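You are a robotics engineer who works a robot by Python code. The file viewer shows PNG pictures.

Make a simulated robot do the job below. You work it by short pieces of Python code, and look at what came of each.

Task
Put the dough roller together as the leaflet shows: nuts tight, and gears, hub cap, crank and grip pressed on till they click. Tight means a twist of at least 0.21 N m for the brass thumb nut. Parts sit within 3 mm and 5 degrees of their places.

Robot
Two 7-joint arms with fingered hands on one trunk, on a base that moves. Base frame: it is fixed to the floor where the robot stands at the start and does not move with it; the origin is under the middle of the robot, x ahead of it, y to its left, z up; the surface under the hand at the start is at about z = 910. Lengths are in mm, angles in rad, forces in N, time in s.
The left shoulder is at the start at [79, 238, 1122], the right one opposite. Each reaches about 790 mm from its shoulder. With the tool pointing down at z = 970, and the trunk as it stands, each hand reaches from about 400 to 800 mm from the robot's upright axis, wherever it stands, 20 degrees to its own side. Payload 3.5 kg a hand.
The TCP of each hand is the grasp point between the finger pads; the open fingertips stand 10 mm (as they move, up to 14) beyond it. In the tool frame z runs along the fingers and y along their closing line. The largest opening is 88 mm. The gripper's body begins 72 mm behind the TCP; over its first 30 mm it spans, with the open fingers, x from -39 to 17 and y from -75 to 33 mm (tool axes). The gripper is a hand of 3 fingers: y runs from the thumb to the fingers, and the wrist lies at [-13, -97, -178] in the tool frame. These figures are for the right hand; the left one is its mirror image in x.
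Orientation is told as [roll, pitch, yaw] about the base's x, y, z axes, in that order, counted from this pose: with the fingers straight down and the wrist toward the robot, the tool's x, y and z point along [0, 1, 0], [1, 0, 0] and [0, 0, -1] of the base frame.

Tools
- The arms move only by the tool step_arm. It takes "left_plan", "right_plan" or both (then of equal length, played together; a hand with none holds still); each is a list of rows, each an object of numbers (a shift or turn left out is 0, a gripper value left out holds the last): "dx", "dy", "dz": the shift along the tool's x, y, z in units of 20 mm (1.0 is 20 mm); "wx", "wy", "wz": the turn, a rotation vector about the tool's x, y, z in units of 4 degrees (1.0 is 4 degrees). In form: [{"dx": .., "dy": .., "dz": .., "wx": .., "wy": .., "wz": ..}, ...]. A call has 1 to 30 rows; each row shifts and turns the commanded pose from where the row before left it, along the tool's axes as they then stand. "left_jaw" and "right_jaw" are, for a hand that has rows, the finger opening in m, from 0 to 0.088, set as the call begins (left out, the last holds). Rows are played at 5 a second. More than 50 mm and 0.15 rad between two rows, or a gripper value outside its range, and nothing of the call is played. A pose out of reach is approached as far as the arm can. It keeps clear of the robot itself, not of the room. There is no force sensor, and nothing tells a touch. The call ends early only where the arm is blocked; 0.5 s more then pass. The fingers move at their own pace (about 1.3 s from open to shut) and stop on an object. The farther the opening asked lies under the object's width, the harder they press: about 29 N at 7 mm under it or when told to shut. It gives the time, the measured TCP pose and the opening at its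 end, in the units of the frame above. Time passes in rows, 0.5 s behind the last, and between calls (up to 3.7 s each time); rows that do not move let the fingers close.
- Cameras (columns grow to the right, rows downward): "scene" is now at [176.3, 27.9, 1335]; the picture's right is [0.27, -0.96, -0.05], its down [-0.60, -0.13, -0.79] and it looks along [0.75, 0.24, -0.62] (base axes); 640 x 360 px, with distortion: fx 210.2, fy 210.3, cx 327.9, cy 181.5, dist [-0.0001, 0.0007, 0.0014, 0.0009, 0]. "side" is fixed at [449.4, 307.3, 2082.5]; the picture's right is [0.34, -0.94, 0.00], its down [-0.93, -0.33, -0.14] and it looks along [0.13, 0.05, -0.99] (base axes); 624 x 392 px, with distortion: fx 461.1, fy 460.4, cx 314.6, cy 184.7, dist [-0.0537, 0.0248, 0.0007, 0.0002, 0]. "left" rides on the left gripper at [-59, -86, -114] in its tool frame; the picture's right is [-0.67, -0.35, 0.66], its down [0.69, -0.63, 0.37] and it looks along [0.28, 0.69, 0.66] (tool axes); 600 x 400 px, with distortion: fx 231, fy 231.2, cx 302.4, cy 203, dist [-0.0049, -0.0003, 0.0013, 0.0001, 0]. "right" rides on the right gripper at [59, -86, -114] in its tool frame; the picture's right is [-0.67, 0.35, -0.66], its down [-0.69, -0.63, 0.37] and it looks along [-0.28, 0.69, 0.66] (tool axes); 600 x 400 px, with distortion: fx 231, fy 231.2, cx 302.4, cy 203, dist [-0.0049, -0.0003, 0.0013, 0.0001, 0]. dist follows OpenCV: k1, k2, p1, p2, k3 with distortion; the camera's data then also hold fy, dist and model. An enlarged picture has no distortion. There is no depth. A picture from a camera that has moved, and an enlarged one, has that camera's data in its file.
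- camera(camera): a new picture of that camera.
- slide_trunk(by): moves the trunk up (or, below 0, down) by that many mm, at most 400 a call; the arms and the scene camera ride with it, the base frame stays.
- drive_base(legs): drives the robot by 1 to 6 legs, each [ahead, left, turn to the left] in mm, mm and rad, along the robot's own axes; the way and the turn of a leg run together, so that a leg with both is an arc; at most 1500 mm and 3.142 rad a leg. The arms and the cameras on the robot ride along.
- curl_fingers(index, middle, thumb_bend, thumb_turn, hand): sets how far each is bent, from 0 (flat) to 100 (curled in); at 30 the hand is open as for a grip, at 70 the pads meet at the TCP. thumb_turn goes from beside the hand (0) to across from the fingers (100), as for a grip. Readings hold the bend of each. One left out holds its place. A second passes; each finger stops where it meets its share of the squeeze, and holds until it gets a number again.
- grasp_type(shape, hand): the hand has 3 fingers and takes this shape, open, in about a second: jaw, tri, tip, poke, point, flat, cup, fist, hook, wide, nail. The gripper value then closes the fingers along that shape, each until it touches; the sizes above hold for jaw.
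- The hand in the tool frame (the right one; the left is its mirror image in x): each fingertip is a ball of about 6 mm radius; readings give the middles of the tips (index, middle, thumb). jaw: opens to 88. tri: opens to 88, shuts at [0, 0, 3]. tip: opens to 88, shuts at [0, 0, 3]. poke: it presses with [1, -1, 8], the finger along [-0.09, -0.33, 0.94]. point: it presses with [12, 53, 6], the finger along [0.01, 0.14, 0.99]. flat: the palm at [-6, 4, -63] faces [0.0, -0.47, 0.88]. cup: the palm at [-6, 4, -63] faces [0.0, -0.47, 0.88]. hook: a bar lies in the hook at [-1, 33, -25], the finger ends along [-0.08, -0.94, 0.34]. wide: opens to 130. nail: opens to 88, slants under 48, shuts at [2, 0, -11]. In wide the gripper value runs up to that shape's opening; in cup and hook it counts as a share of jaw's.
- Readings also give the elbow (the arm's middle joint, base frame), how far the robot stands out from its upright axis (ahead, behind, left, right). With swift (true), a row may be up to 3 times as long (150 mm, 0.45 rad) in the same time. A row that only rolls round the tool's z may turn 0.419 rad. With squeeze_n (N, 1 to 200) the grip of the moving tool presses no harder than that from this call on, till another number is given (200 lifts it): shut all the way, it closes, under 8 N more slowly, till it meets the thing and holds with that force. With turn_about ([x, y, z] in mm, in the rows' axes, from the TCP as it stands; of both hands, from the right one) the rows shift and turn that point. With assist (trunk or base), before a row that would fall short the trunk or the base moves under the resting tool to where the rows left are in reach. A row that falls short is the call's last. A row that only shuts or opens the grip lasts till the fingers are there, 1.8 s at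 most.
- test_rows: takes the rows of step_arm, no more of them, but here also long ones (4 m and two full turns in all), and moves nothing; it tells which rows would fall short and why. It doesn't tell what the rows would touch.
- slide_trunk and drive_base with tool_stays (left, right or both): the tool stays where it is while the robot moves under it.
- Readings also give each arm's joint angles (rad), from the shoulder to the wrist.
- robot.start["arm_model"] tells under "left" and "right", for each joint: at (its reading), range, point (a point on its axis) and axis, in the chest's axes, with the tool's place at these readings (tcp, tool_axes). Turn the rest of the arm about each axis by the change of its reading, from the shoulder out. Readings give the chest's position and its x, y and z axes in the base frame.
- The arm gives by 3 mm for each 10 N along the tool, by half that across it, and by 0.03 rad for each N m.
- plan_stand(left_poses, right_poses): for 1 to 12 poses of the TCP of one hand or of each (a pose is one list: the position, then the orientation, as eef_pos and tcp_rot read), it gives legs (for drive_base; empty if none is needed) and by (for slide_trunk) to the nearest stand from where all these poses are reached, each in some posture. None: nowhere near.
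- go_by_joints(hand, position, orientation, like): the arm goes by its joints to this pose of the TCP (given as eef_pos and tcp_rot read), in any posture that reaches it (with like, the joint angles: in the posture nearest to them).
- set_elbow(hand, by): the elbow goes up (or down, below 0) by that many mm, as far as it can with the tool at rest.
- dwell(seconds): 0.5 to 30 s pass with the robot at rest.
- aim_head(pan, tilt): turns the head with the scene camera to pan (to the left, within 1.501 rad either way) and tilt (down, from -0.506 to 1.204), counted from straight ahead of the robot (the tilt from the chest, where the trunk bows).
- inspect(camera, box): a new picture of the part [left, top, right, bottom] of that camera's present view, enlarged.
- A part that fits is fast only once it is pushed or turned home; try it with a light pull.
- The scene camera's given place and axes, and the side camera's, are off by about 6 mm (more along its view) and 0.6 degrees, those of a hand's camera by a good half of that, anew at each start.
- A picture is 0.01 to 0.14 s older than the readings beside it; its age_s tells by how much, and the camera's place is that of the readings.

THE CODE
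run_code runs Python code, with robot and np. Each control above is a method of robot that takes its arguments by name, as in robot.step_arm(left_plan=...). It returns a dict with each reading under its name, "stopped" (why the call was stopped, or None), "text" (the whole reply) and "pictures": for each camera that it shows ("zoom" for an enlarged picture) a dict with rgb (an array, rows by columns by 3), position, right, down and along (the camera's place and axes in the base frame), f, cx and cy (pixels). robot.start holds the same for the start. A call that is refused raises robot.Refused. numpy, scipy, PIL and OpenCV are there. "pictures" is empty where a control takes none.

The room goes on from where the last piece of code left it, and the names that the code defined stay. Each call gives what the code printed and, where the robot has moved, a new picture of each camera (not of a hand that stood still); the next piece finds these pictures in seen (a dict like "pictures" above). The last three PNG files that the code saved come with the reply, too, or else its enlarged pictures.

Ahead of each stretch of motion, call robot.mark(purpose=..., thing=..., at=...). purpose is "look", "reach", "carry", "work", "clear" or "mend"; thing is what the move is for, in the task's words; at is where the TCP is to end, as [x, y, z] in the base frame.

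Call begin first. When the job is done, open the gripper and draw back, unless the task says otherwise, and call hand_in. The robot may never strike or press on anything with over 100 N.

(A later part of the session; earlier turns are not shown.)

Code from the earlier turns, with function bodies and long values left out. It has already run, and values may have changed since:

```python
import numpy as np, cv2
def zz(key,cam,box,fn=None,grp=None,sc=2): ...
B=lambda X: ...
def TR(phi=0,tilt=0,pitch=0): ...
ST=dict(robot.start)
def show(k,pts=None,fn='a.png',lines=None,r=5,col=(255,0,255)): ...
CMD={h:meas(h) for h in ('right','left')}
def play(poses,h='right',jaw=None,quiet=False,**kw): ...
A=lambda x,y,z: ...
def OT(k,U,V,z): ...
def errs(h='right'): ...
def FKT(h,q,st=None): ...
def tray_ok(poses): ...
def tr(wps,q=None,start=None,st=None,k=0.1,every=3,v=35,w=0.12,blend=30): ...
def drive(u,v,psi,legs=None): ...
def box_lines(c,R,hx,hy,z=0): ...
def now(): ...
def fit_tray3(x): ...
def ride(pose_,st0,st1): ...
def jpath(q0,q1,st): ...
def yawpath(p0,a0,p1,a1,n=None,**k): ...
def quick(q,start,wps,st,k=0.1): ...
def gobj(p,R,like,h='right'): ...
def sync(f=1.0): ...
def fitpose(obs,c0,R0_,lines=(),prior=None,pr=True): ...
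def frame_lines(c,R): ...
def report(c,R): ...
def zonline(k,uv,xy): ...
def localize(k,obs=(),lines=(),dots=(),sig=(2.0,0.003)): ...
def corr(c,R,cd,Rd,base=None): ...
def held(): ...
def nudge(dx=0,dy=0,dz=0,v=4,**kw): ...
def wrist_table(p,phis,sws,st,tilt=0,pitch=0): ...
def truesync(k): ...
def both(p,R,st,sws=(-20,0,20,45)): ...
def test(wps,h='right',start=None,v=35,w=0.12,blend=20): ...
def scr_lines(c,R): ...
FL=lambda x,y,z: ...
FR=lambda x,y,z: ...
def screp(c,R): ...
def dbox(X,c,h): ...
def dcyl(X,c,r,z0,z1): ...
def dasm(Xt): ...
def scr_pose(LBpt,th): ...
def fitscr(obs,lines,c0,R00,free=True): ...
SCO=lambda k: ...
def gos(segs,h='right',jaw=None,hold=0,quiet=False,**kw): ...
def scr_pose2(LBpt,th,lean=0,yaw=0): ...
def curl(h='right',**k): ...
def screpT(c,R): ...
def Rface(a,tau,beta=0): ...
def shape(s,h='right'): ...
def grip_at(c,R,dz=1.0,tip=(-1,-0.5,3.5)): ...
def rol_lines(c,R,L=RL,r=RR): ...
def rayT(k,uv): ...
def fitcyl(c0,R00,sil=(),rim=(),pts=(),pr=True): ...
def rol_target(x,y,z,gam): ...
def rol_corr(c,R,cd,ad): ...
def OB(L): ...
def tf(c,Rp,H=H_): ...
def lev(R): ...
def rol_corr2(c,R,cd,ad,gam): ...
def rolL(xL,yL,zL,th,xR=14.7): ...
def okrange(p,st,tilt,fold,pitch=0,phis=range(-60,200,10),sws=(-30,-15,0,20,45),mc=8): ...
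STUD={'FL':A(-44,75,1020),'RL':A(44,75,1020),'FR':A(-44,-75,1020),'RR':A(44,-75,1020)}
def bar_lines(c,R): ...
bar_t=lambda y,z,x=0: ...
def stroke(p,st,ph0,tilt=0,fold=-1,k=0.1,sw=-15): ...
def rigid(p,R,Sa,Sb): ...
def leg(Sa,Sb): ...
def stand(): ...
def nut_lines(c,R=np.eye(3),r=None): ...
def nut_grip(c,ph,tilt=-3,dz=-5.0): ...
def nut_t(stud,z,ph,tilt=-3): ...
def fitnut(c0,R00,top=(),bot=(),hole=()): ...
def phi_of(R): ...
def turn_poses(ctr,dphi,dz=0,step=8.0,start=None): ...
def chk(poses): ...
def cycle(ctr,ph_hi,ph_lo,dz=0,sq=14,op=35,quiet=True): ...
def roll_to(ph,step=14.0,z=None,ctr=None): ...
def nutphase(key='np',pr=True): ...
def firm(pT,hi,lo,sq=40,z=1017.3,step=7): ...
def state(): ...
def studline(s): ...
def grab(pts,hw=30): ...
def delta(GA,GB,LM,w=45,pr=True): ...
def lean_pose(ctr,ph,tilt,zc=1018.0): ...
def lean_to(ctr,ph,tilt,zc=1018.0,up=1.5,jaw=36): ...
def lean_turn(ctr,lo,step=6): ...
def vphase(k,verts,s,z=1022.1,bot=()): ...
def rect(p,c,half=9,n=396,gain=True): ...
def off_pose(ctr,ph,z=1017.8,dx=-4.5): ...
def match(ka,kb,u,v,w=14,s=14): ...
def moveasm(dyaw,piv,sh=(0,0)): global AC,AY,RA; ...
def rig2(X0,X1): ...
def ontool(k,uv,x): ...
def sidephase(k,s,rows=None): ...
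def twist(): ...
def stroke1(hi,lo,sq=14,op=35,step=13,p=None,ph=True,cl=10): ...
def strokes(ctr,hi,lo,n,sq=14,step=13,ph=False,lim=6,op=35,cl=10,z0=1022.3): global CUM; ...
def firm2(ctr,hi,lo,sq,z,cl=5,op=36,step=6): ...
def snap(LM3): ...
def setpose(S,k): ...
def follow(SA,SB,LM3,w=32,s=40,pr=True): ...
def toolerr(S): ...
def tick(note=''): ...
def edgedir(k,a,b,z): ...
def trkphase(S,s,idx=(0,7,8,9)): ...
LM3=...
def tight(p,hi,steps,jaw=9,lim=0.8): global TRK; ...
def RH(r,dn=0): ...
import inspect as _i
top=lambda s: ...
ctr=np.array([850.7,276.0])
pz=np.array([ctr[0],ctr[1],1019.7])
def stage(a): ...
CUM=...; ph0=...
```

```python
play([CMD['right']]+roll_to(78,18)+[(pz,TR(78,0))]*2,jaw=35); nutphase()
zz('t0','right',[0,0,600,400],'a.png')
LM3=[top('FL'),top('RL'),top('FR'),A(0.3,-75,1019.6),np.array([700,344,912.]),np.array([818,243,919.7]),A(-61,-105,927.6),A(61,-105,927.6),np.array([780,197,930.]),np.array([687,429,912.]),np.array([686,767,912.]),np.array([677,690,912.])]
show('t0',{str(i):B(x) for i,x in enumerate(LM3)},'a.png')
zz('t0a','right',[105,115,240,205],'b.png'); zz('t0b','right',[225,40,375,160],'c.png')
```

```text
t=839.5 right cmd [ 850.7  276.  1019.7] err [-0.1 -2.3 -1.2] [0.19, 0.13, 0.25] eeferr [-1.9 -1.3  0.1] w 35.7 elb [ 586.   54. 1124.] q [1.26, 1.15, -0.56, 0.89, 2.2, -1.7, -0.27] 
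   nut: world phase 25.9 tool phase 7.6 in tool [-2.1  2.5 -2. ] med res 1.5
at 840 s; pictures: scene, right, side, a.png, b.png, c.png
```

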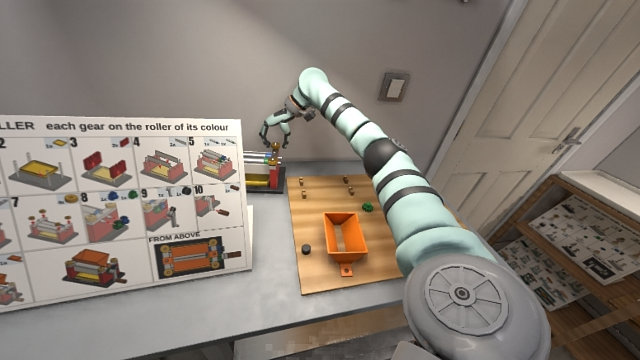

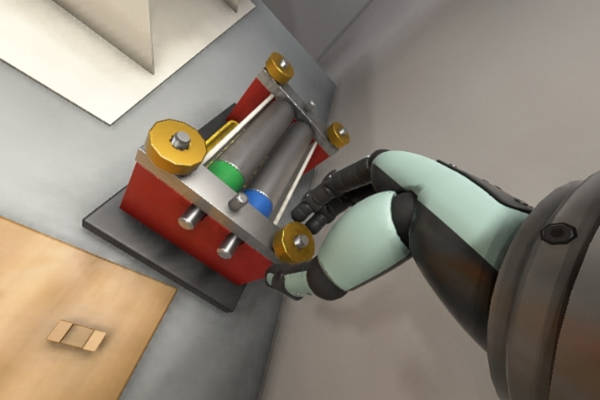

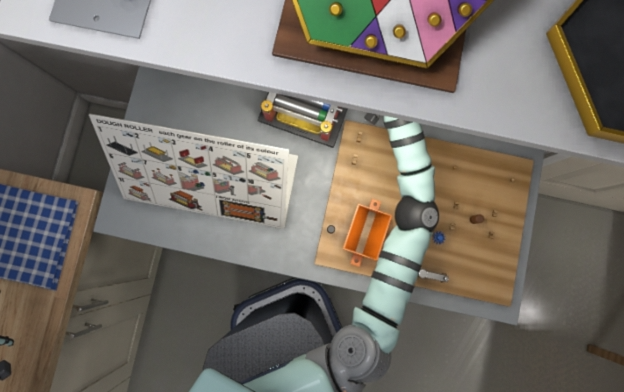

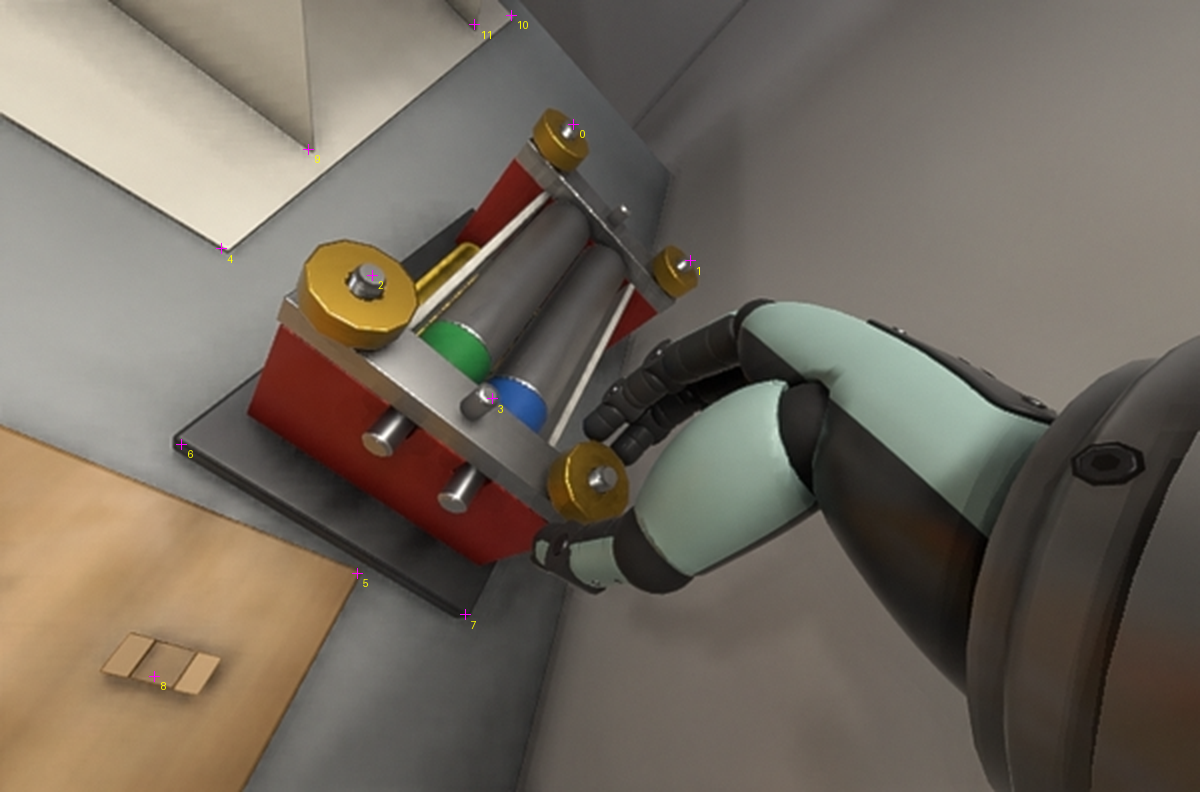

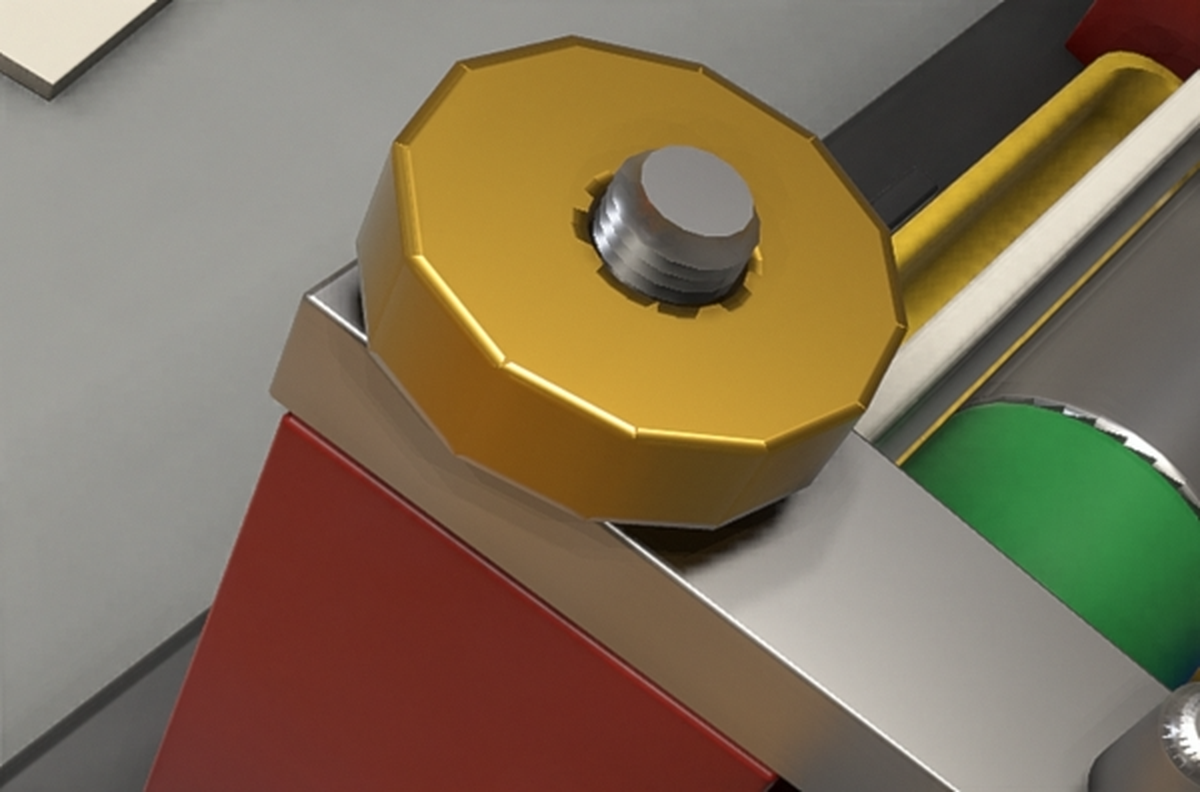

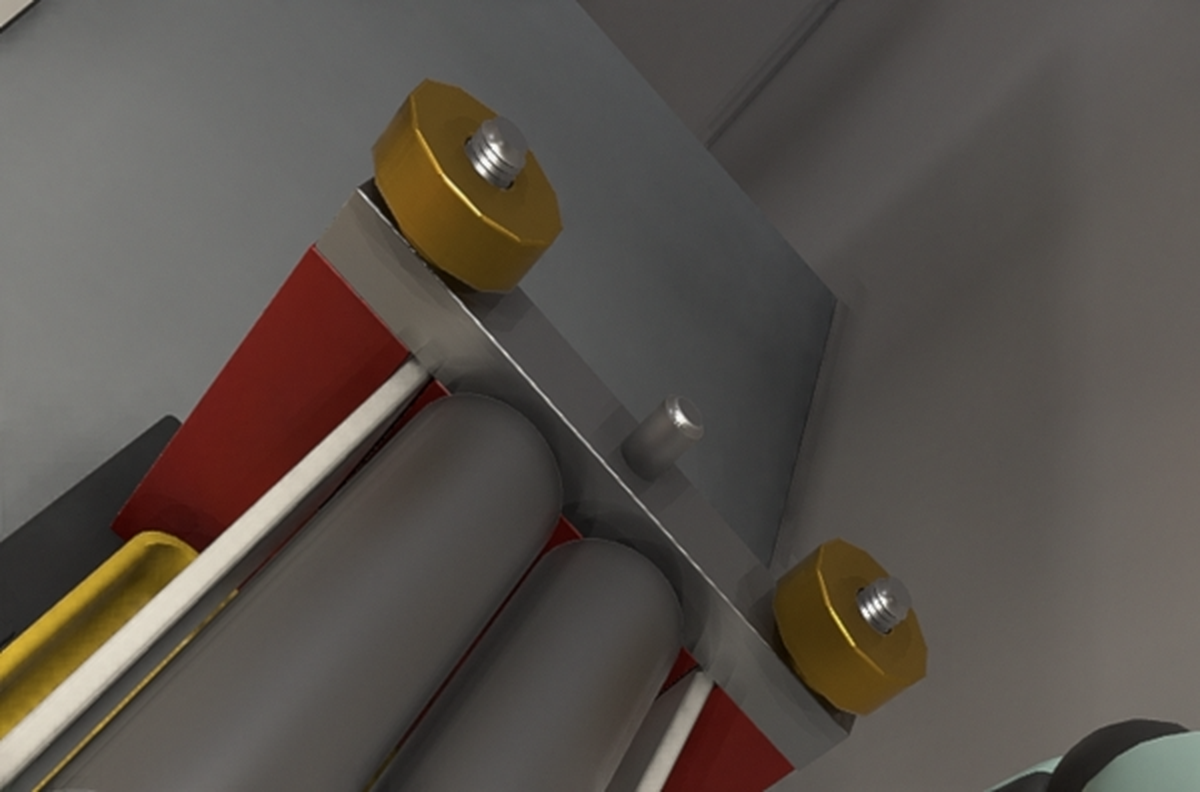

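```python
zz('t0n','right',[235,195,340,265],'a.png'); zz('sd1','side',[250,80,360,150],'b.png'); show('sd1',{s:B(top(s)) for s in STUD},'b.png')
```

```text
at 840 s; pictures: a.png, b.png
```

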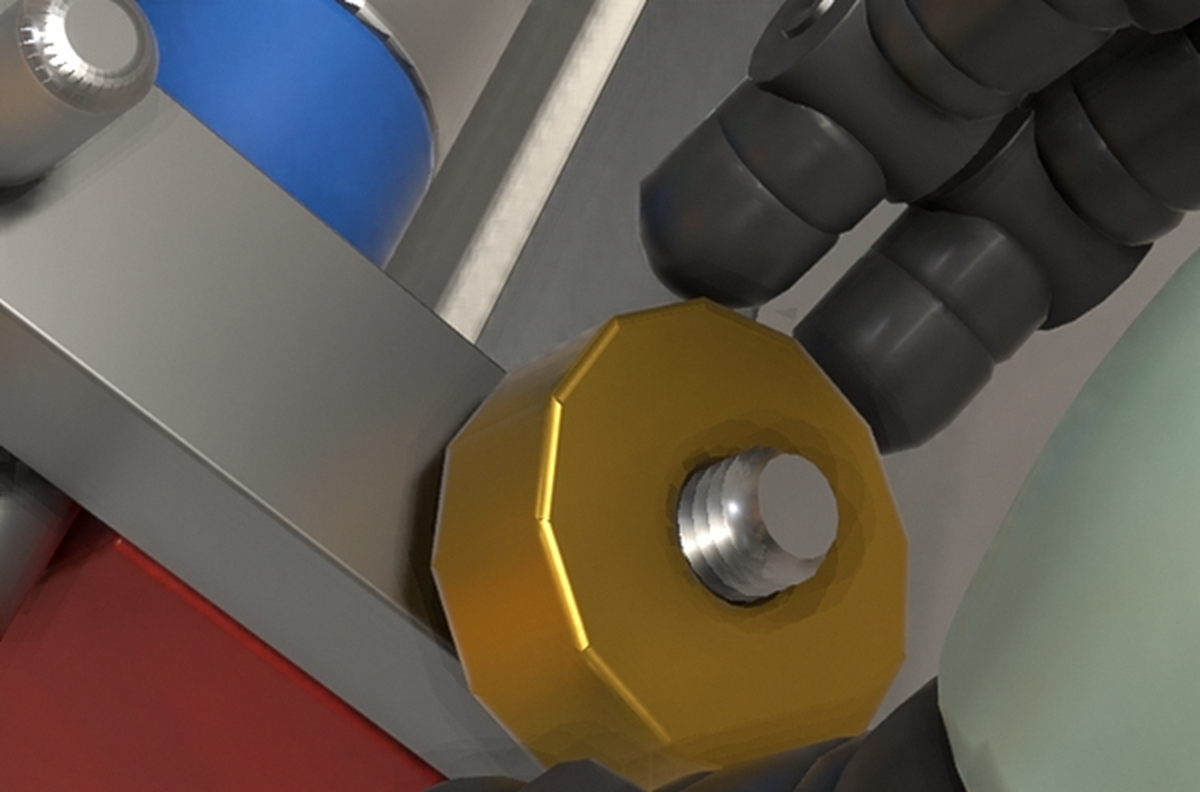

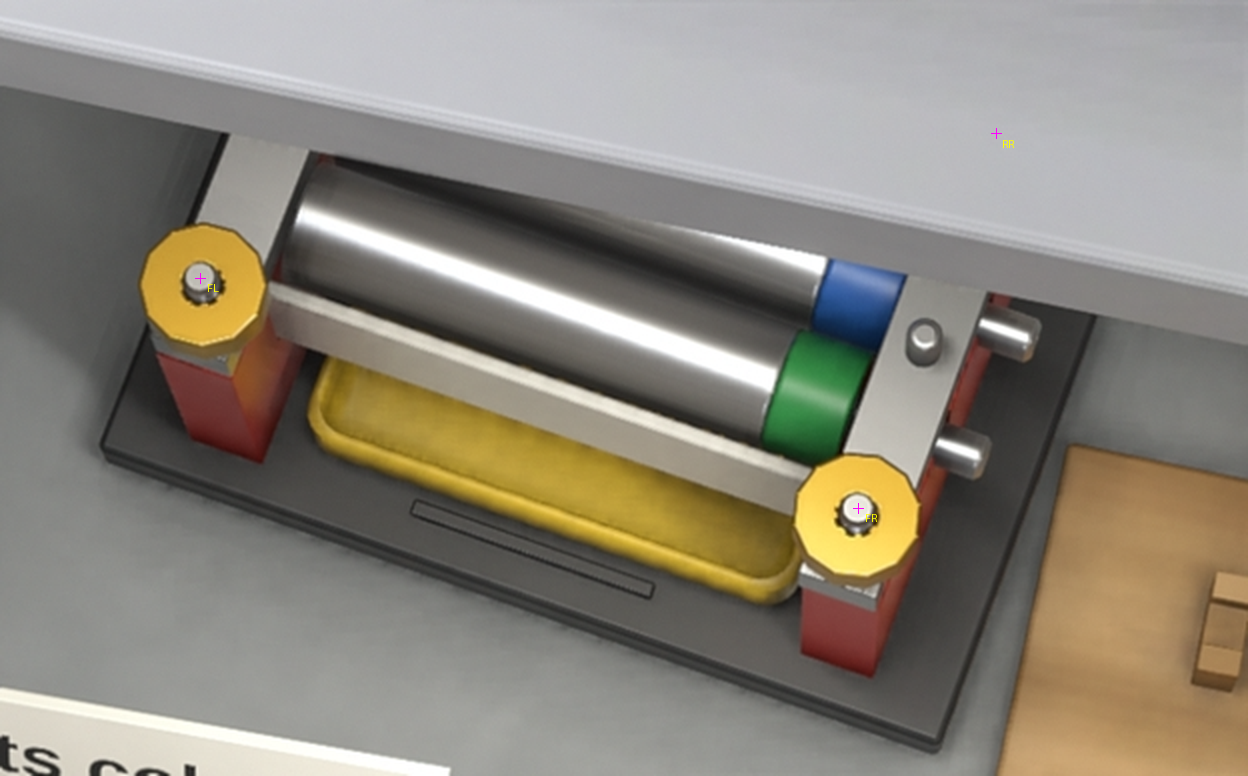

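```python
localize('t0',obs=[('t0a',(697,191),top('FR')),('t0b',(509,138),top('FL')),('t0b',(894,595),top('RL')),('t0n',(797,506),top('RR'))],sig=(3,0.006))
LM3=[top('FL'),top('RL'),top('FR'),A(0,-74.6,1019.6),OT('t0',228,251,912),OT('t0',359,575,919.7),OT('t0',176,437,927.6),OT('t0',466,614,927.6),OT('t0',200,673,930),OT('t0',127,655,930),OT('t0',311,151,912),OT('t0',510,18,912),OT('t0',475,26,912)]
print(np.round(LM3).tolist())
TRK=[snap(LM3)]; setpose(TRK[0],'t0'); print(len(TRK[0]['z']),toolerr(TRK[0]))
pt=pz+TR(78,0)@[-0.8,0.2,0]+[0,0,-0.3]
tight(pt,78,[72,66,60],jaw=9,lim=0.55)
```

```text
loc [-0.1 -0.9 -0.5] [0.34, -0.22, 0.1] res [ 0. -0. -1. -0.  1. -0. -0.  0.]
[[785.0, 434.0, 1028.0], [872.0, 423.0, 1028.0], [765.0, 286.0, 1028.0], [809.0, 280.0, 1020.0], [703.0, 345.0, 912.0], [819.0, 243.0, 920.0], [742.0, 260.0, 928.0], [866.0, 243.0, 928.0], [790.0, 201.0, 930.0], [772.0, 200.0, 930.0], [688.0, 430.0, 912.0], [686.0, 767.0, 912.0], [677.0, 693.0, 912.0]]
11 (array([ 2.5, -2.2, -3. ]), array([ 0.8, -0.1,  0.2]))
grip phi 78 shift(tool) [3.4, 0.1, 0.6] dyaw 0.09 tilt [-0.01, -0.0] n,sd,rms 11 0.04 2.1 [[4.7, 13.1, 1.6], [-8.8, 17.0, 2.4], [-0.4, -14.6, 2.1]]
   nut: world phase 21.6 tool phase 3.3 in tool [-30.8  50.4  50. ] med res 20.6
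 phi 72 shift(tool) [4.1, 0.5, 0.6] dyaw 0.6 tilt [-0.05, 0.13] n,sd,rms 11 0.03 2.5 [[3.6, 13.3, 1.6], [-9.2, 15.7, 2.7], [1.1, -16.3, 2.0]]
   nut: world phase 13.6 tool phase 0.7 in tool [-32.   49.5  49.8] med res 21.5
stop: torque
at 842 s; pictures: scene, right, side, 1850_zoom.png, 1851_zoom.png, 1852_zoom.png
```

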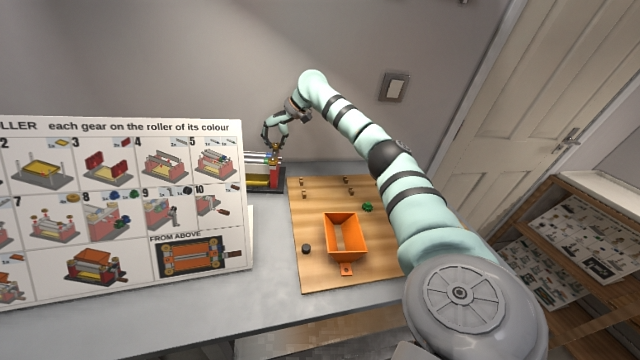

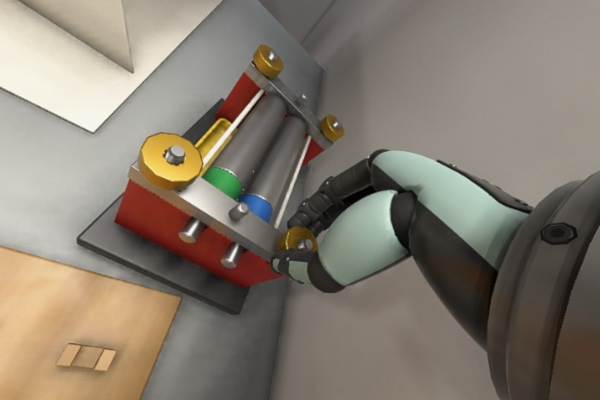

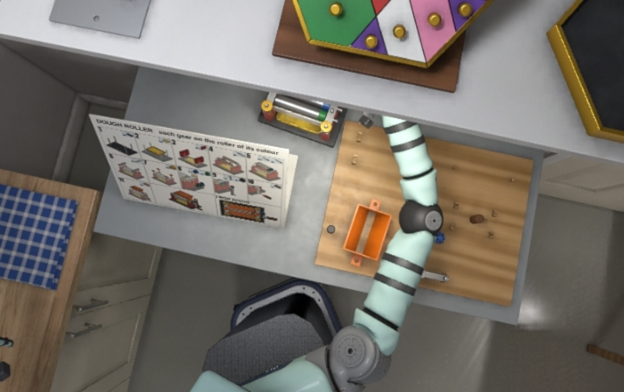

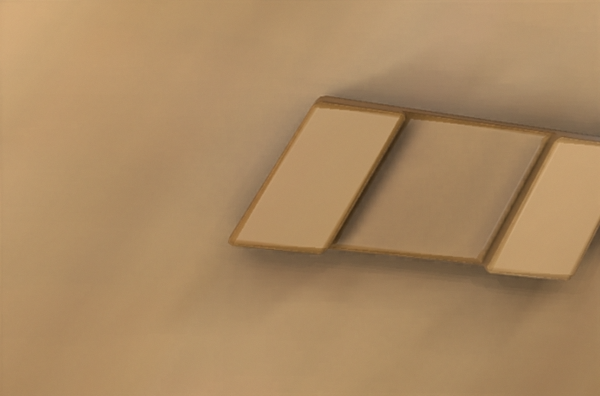

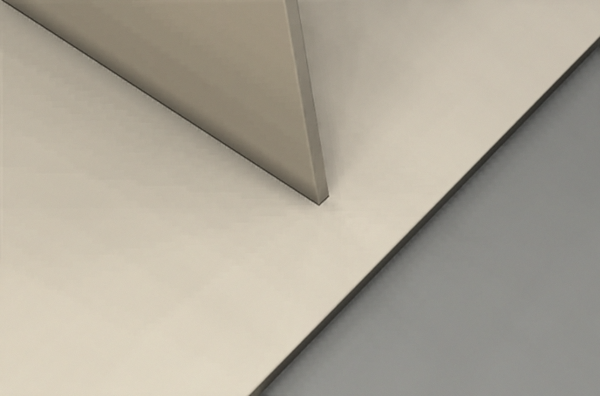

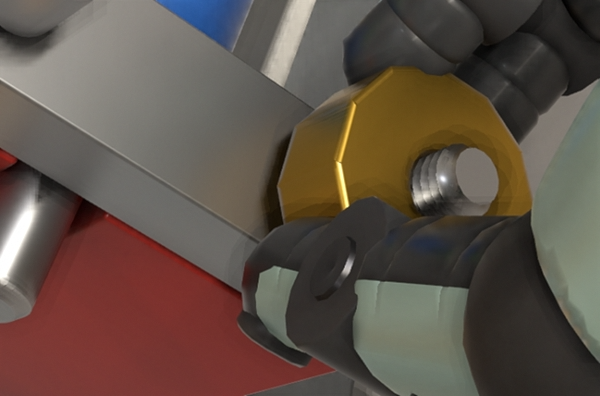

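```python
pt2=pt+TR(75,0)@[-3.2,0.3,0]+[0,0,0.3]
play([CMD['right']]+[(pt2,TR(78,0))]*4,jaw=34,squeeze_n=8); nutphase()
S=snap(LM3); print(follow(TRK[-1],S,LM3),toolerr(S)); TRK=[S]
zz('t1n','right',[235,195,340,265],'a.png')
```

```text
t=844.4 right cmd [ 854.7  275.5 1019.7] err [ 1.3 -1.7 -1.2] [0.05, 0.32, 0.33] eeferr [-0.1 -2.1 -1.5] w 35.7 elb [ 590.   66. 1127.] q [1.29, 1.13, -0.56, 0.83, 2.2, -1.72, -0.3] 
   nut: world phase 11.4 tool phase 23.1 in tool [ 3.3  1.6 -3. ] med res 1.4
(11, np.float64(0.03319102525151251), np.float64(4.81824639486049)) (array([ 3.7, -1.8, -4. ]), array([0.7, 0.1, 0.3]))
at 844 s; pictures: scene, right, side, a.png
```

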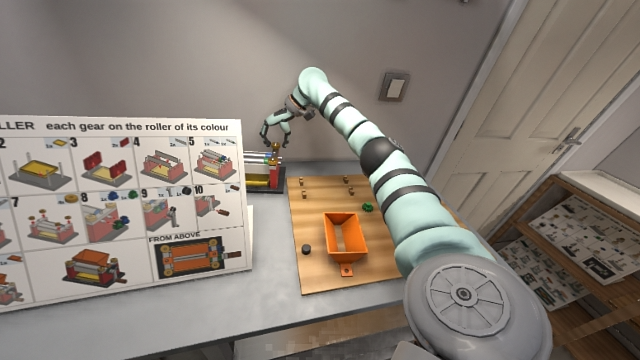

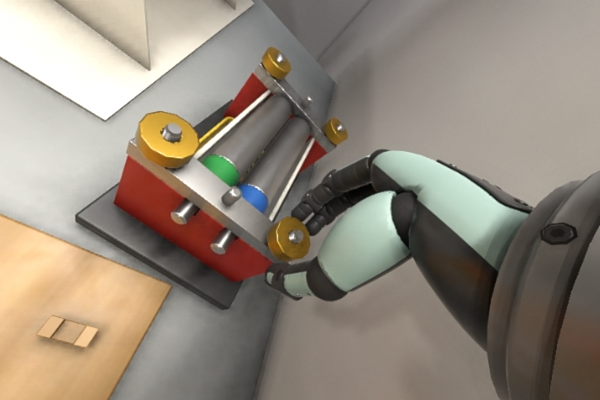

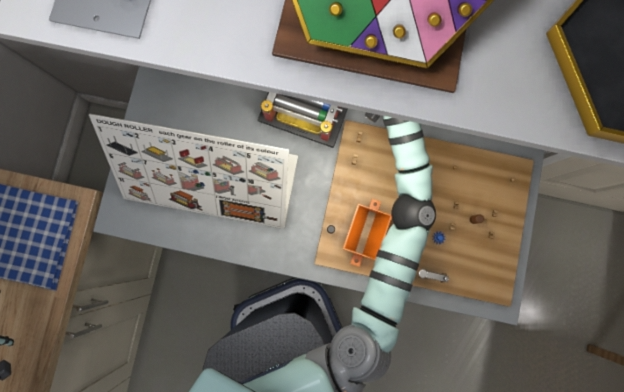

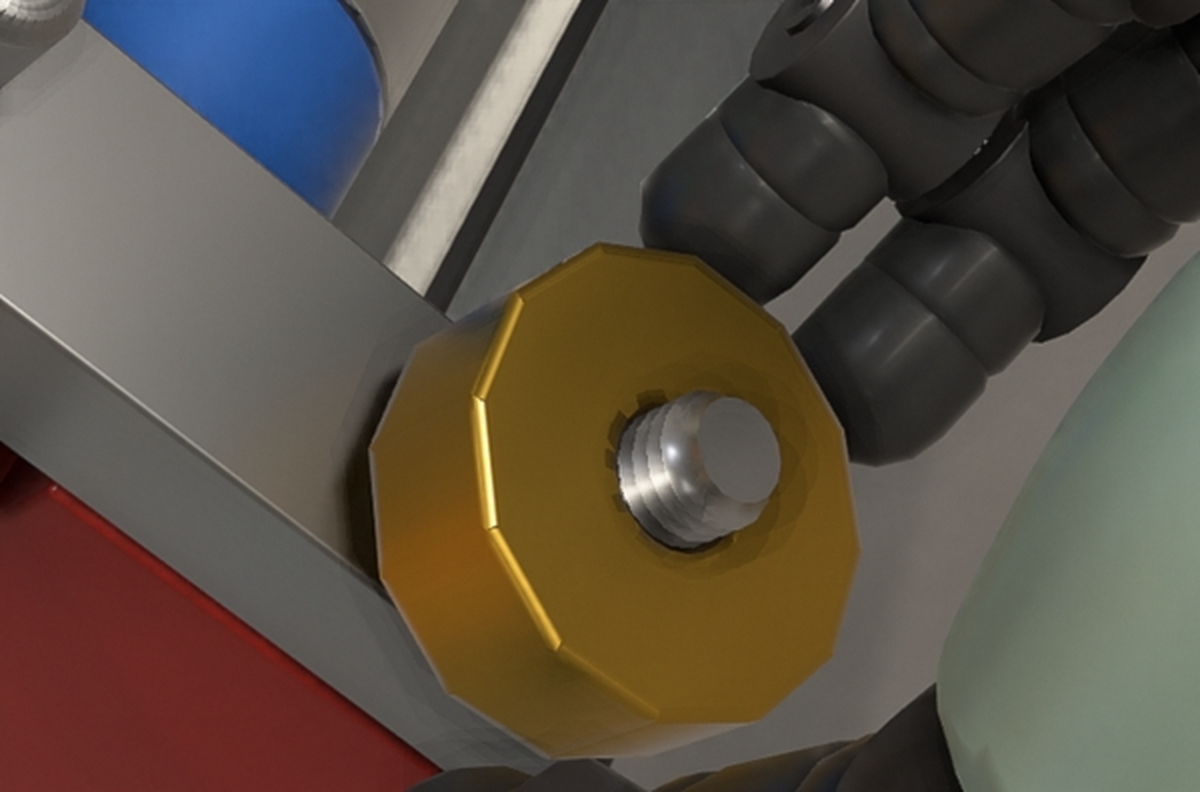

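```python
pt3=pt2+TR(78,0)@[2.7,-0.2,0]
play([(pt3,TR(78,0))]*3); nutphase()
S=snap(LM3); print(follow(TRK[-1],S,LM3),toolerr(S)); TRK=[S]
```

```text
t=845.1 right cmd [ 852.   275.9 1019.7] err [-0.5  0.9 -1.9] [0.13, 0.32, 0.25] eeferr [-0.2 -0.9 -1.8] w 35.7 elb [ 589.   60. 1124.] q [1.28, 1.14, -0.56, 0.87, 2.2, -1.71, -0.28] 
   nut: world phase 10.2 tool phase 21.9 in tool [-0.2  0.9 -3.7] med res 1.3
(11, np.float64(0.027421277097035922), np.float64(2.1551768632351593)) (array([ 3.3, -0.6, -4.8]), array([0.7, 0.1, 0.3]))
at 845 s; pictures: scene, right, side, 1883_zoom.png, 1884_zoom.png, 1885_zoom.png
```

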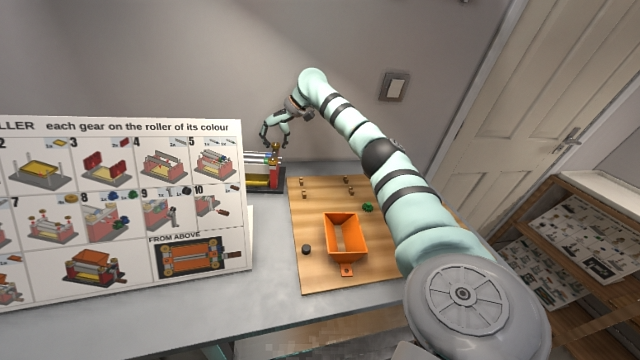

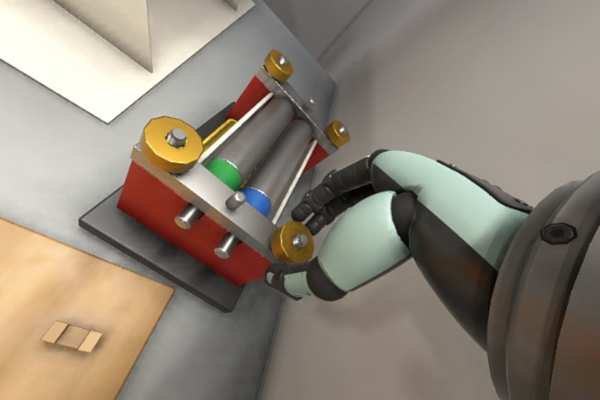

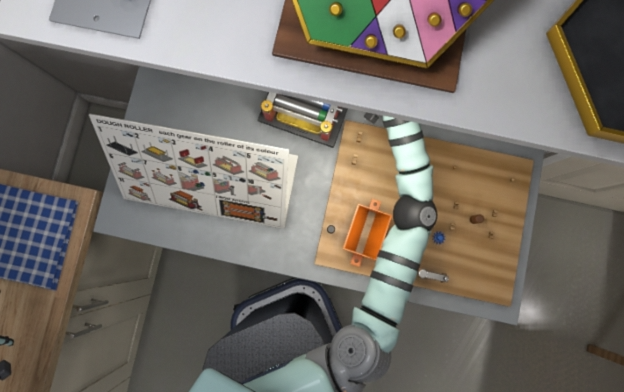

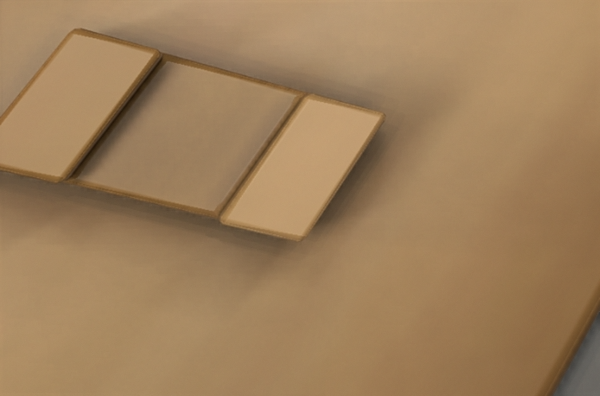

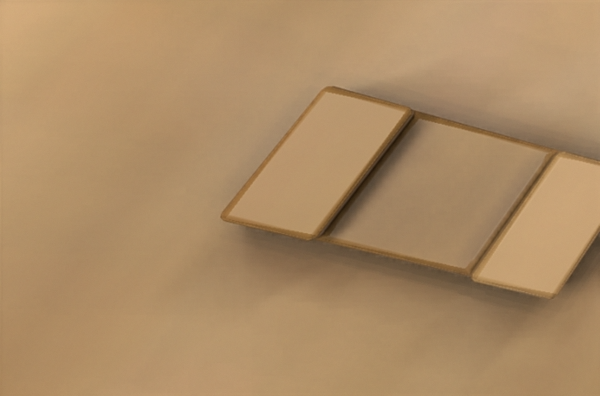

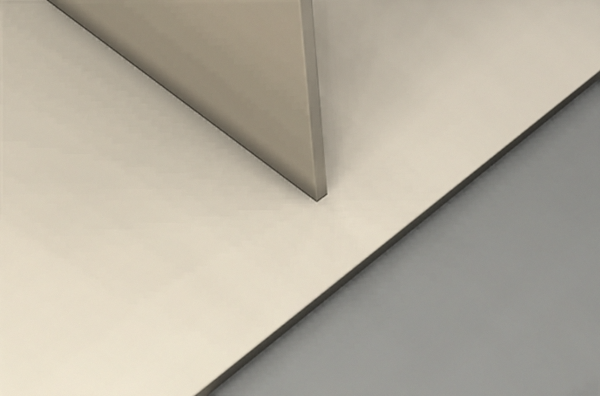

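```python
tight(pt3,78,[72,66,60],jaw=9,lim=0.55)
zz('t2n','right',[235,195,340,265],'a.png')
```

```text
grip phi 78 shift(tool) [0.1, -0.1, 0.2] dyaw 0.04 tilt [0.03, -0.0] n,sd,rms 11 0.02 2.4 [[5.9, 15.0, 3.3], [-8.9, 14.7, 2.5], [-1.6, -16.9, 2.5]]
   nut: world phase 10.5 tool phase 22.2 in tool [-0.3  1.2 -3.4] med res 1.3
 phi 72 shift(tool) [0.6, -0.7, -0.5] dyaw 0.31 tilt [-0.15, -0.25] n,sd,rms 11 0.03 4.5 [[2.8, 15.0, 3.6], [-8.9, 15.2, 4.4], [-2.2, -16.9, 2.0]]
   nut: world phase 9.6 tool phase 27.0 in tool [-1.2  1.  -3.2] med res 1.4
 phi 66 shift(tool) [-2.3, -2.3, 0.3] dyaw -0.09 tilt [-0.18, -0.13] n,sd,rms 11 0.02 1.2 [[13.7, 8.6, 1.6], [-9.1, 12.2, 3.8], [-2.5, -13.9, 1.8]]
   nut: world phase 10.3 tool phase 4.1 in tool [ 1.4  2.  -4.3] med res 1.4
stop: fingers
at 848 s; pictures: scene, right, side, a.png
```

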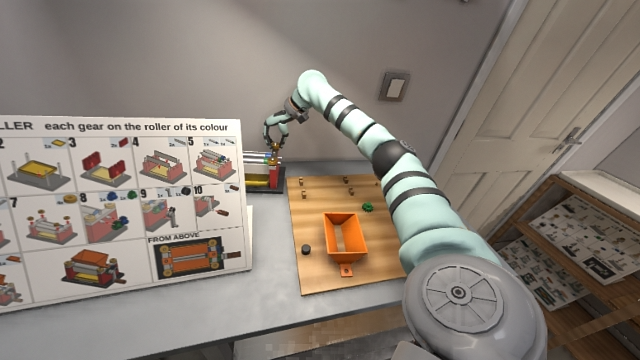

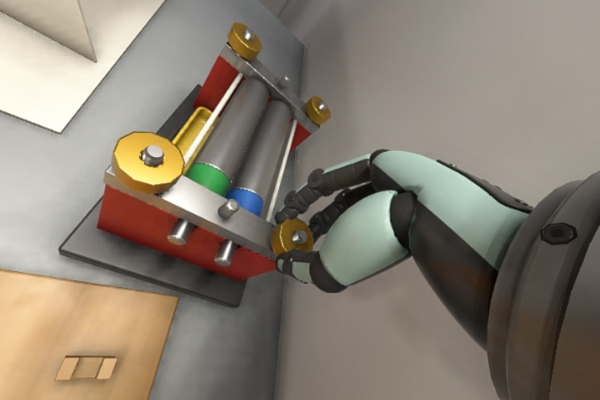

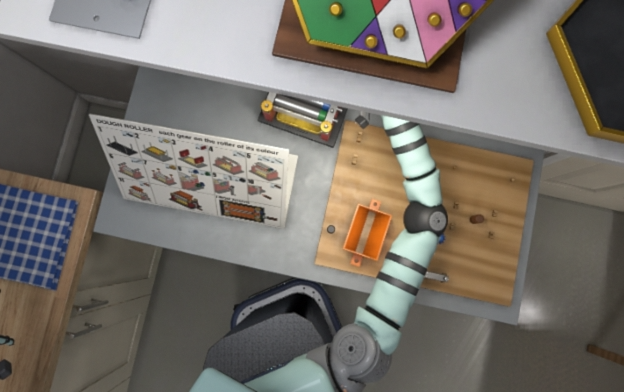

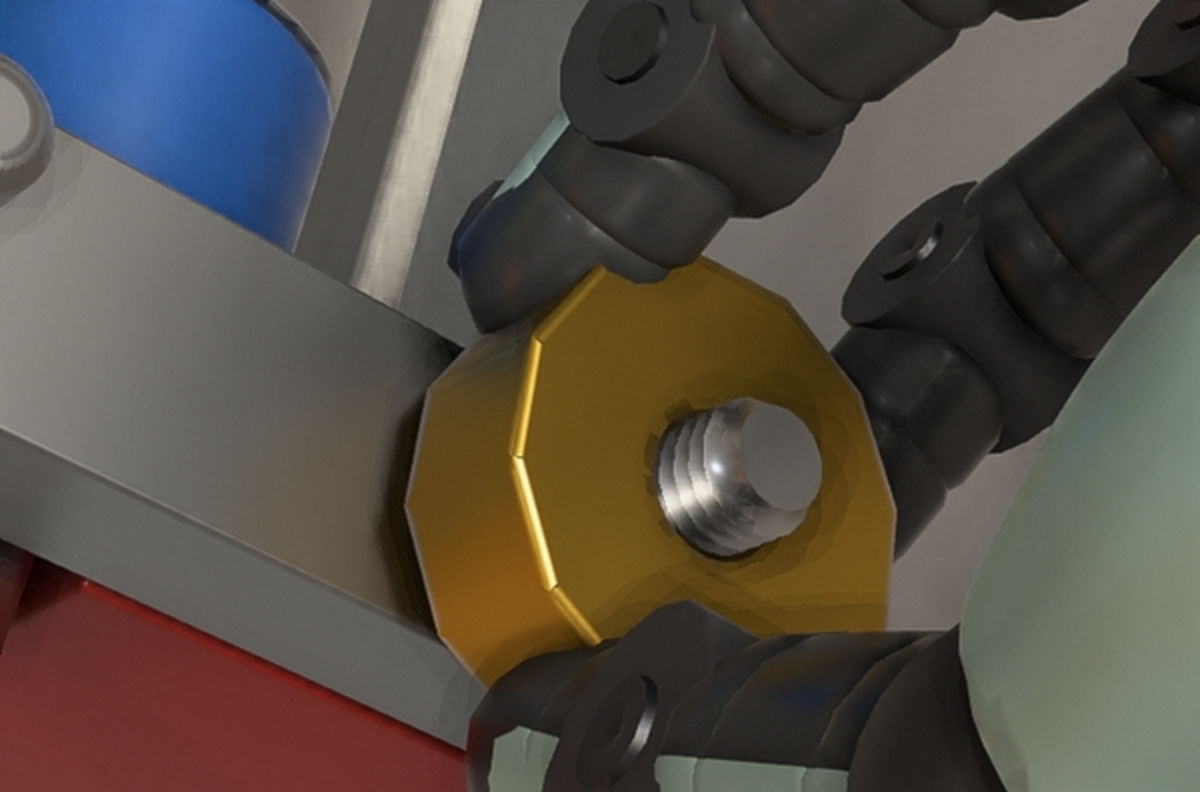

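```python
pt4=pt3+TR(70,0)@[0.7,-0.5,0]+[0,0,0.6]
play([CMD['right']]*2+[(pt4,TR(64,0))]*3,jaw=34,squeeze_n=6); nutphase()
S=snap(LM3); print(follow(TRK[-1],S,LM3),toolerr(S)); TRK=[S]
zz('t1n','right',[235,195,340,265],'a.png')
```

```text
t=850.4 right cmd [ 851.2  275.6 1020.3] err [ 0.1 -1.4 -1.3] [-0.0, 0.27, 0.54] eeferr [-1.5 -1.3 -0.6] w 35.6 elb [ 582.   36. 1123.] q [1.21, 1.22, -0.59, 1.07, 2.06, -1.54, -0.01] 
   nut: world phase 8.6 tool phase 4.0 in tool [-1.1  2.3 -1.8] med res 1.7
(11, np.float64(0.021822142783157014), np.float64(0.6283316152303032)) (array([ 2.9, -2.6, -3.2]), array([0.4, 0. , 0.4]))
at 850 s; pictures: scene, right, side, a.png
```

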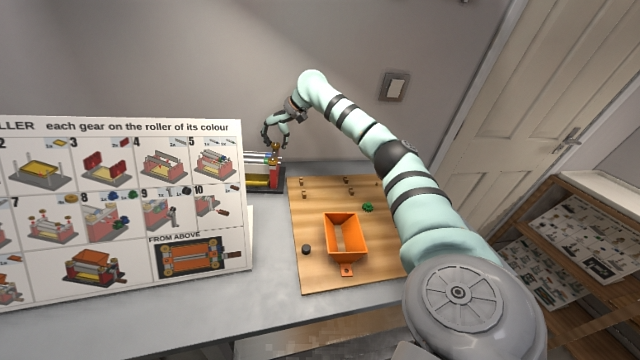

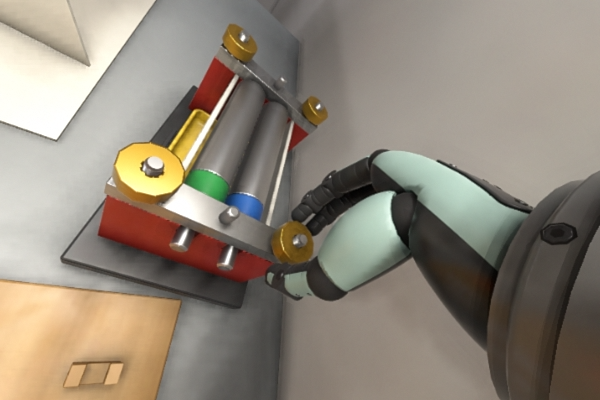

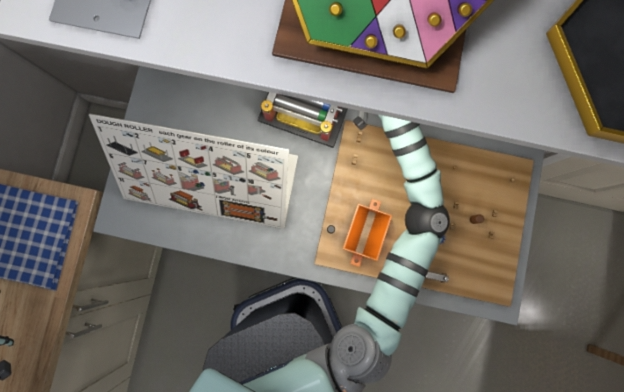

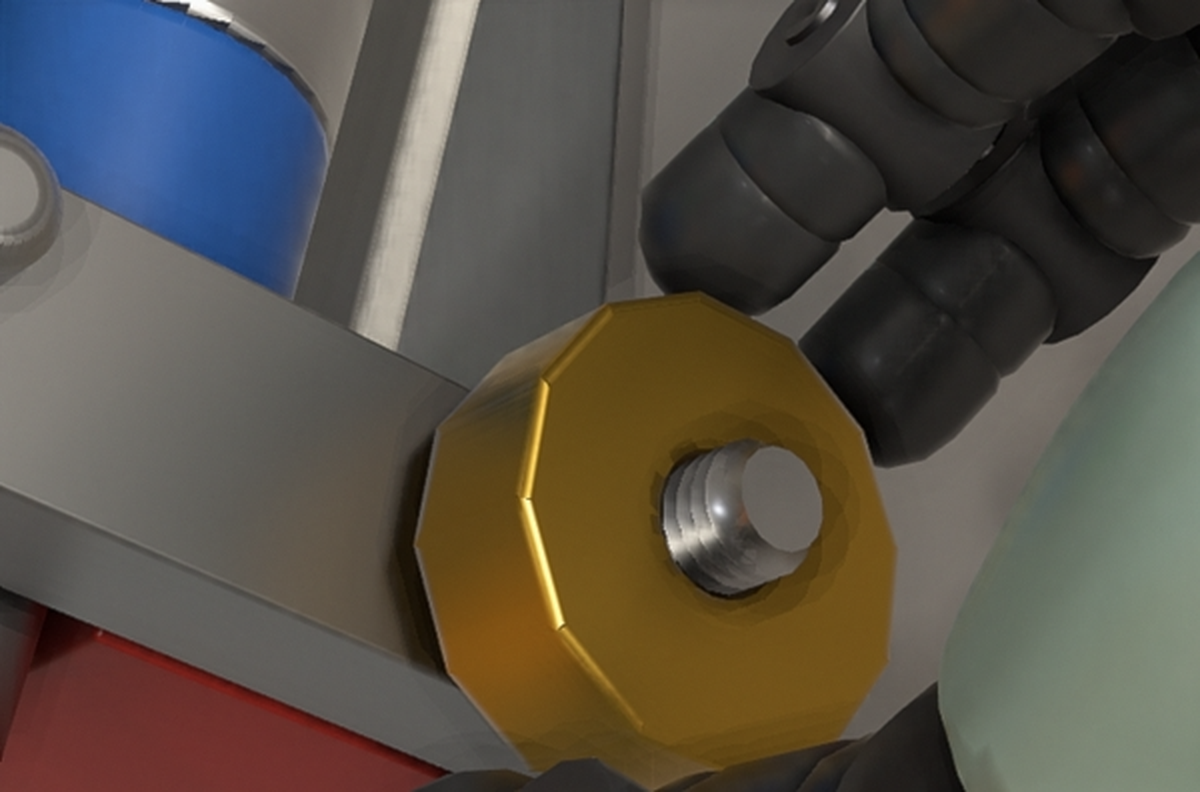

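```python
pt4=pt4+[0,0,-0.7]
tight(pt4,64,[58,52,46],jaw=9,lim=0.55)
zz('t2n','right',[235,195,340,265],'a.png')
```

```text
grip phi 64 shift(tool) [1.6, 0.8, 0.4] dyaw 0.24 tilt [-0.01, 0.07] n,sd,rms 11 0.02 2.5 [[2.1, 15.5, 2.7], [-9.4, 16.6, 2.0], [0.2, -16.5, 2.0]]
   nut: world phase 7.6 tool phase 2.9 in tool [-2.9  1.6 -2.5] med res 3.1
 phi 58 shift(tool) [2.9, 0.4, 0.0] dyaw 0.26 tilt [0.29, -0.28] n,sd,rms 9 0.03 0.9 [[2.1, 15.5, 2.7], [-9.5, 17.2, 2.7], [-2.3, -16.6, 2.7]]
   nut: world phase 7.3 tool phase 8.5 in tool [-4.4  2.1 -2. ] med res 1.5
 phi 52 shift(tool) [3.0, 0.2, 0.0] dyaw 0.08 tilt [0.1, -0.02] n,sd,rms 7 0.03 1.0 [[1.2, 15.7, 2.8], [-9.9, 17.1, 2.4], [-3.6, -15.9, 2.5]]
   nut: world phase 7.5 tool phase 14.9 in tool [-4.7  2.2 -1.8] med res 1.8
 phi 46 shift(tool) [0.8, -0.9, 0.4] dyaw -0.17 tilt [-0.05, -0.5] n,sd,rms 5 0.07 0.5 [[8.2, 14.7, 3.3], [-10.4, 15.9, 2.9], [-4.0, -15.4, 2.7]]
   nut: world phase 8.4 tool phase 21.9 in tool [-2.5  2.9 -2.7] med res 1.5
at 854 s; pictures: scene, right, side, a.png
```

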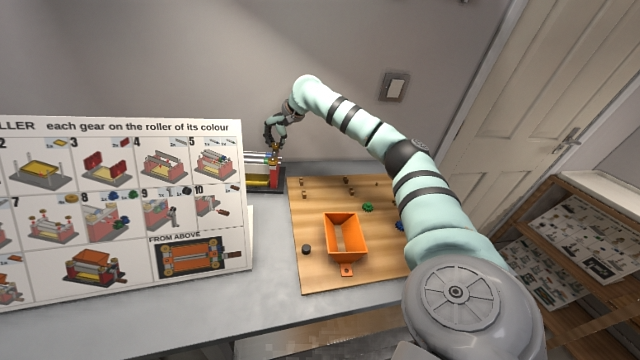

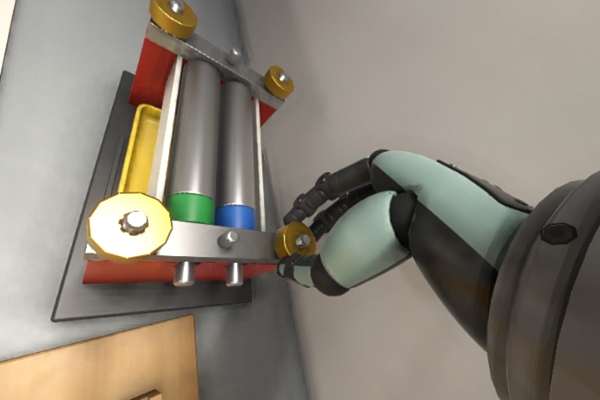

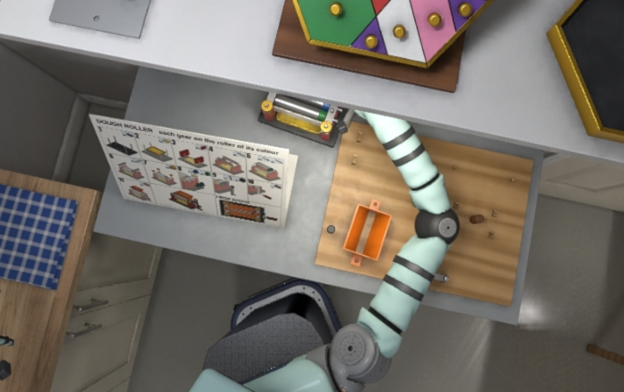

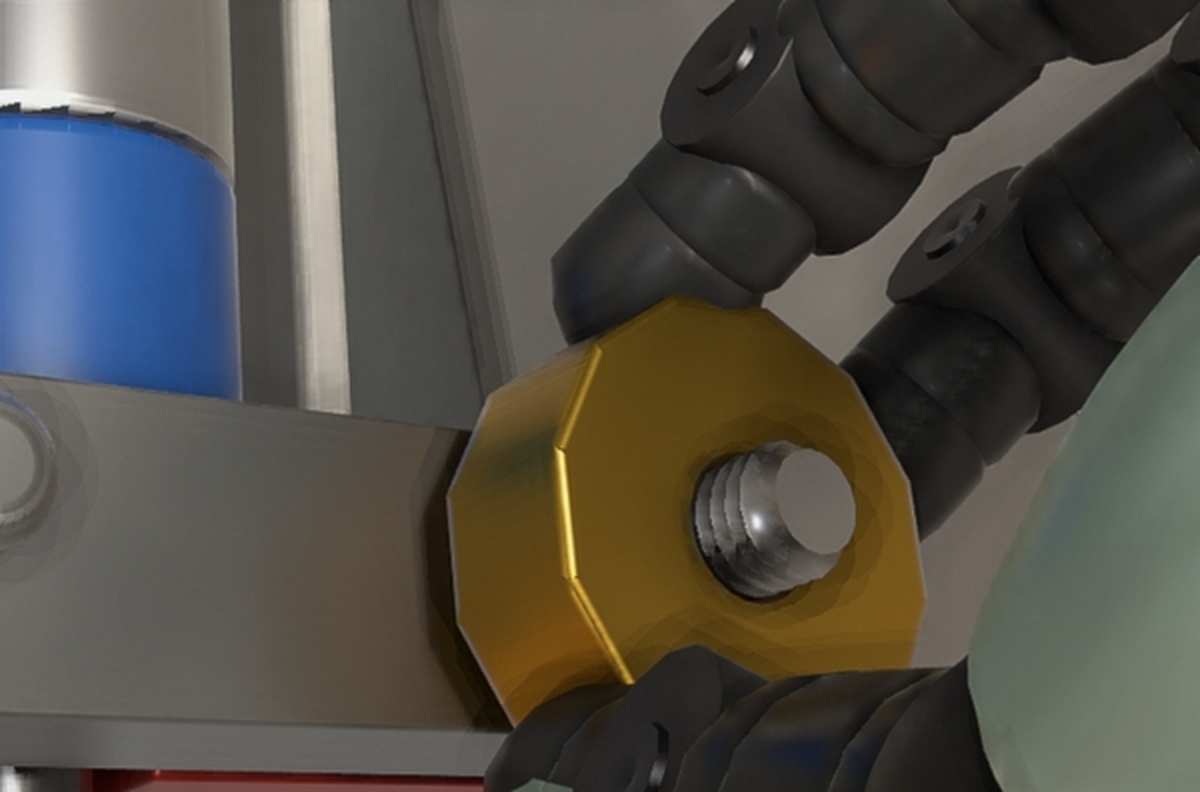

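```python
zz('t3','right',[0,0,600,400],'a.png')
LM3=[top('FL'),top('RL'),top('FR'),A(0,-74.6,1019.6),A(1,76,1019.6),np.array([819,243,919.7]),A(-62,-105,927.6),A(-61,105,927.6),A(61,-105,927.6),A(-14.6,-95.8,991.3),A(14.8,-97,991.3),A(-54,-84.3,927.6),A(-54,65.7,927.6),A(-54,65.7,997.6),A(54,65.7,997.6),A(-54,-84.3,997.6),A(-42,55,942)]
show('t3',{str(i):B(x) for i,x in enumerate(LM3)},'a.png')
```

```text
at 854 s; pictures: a.png
```

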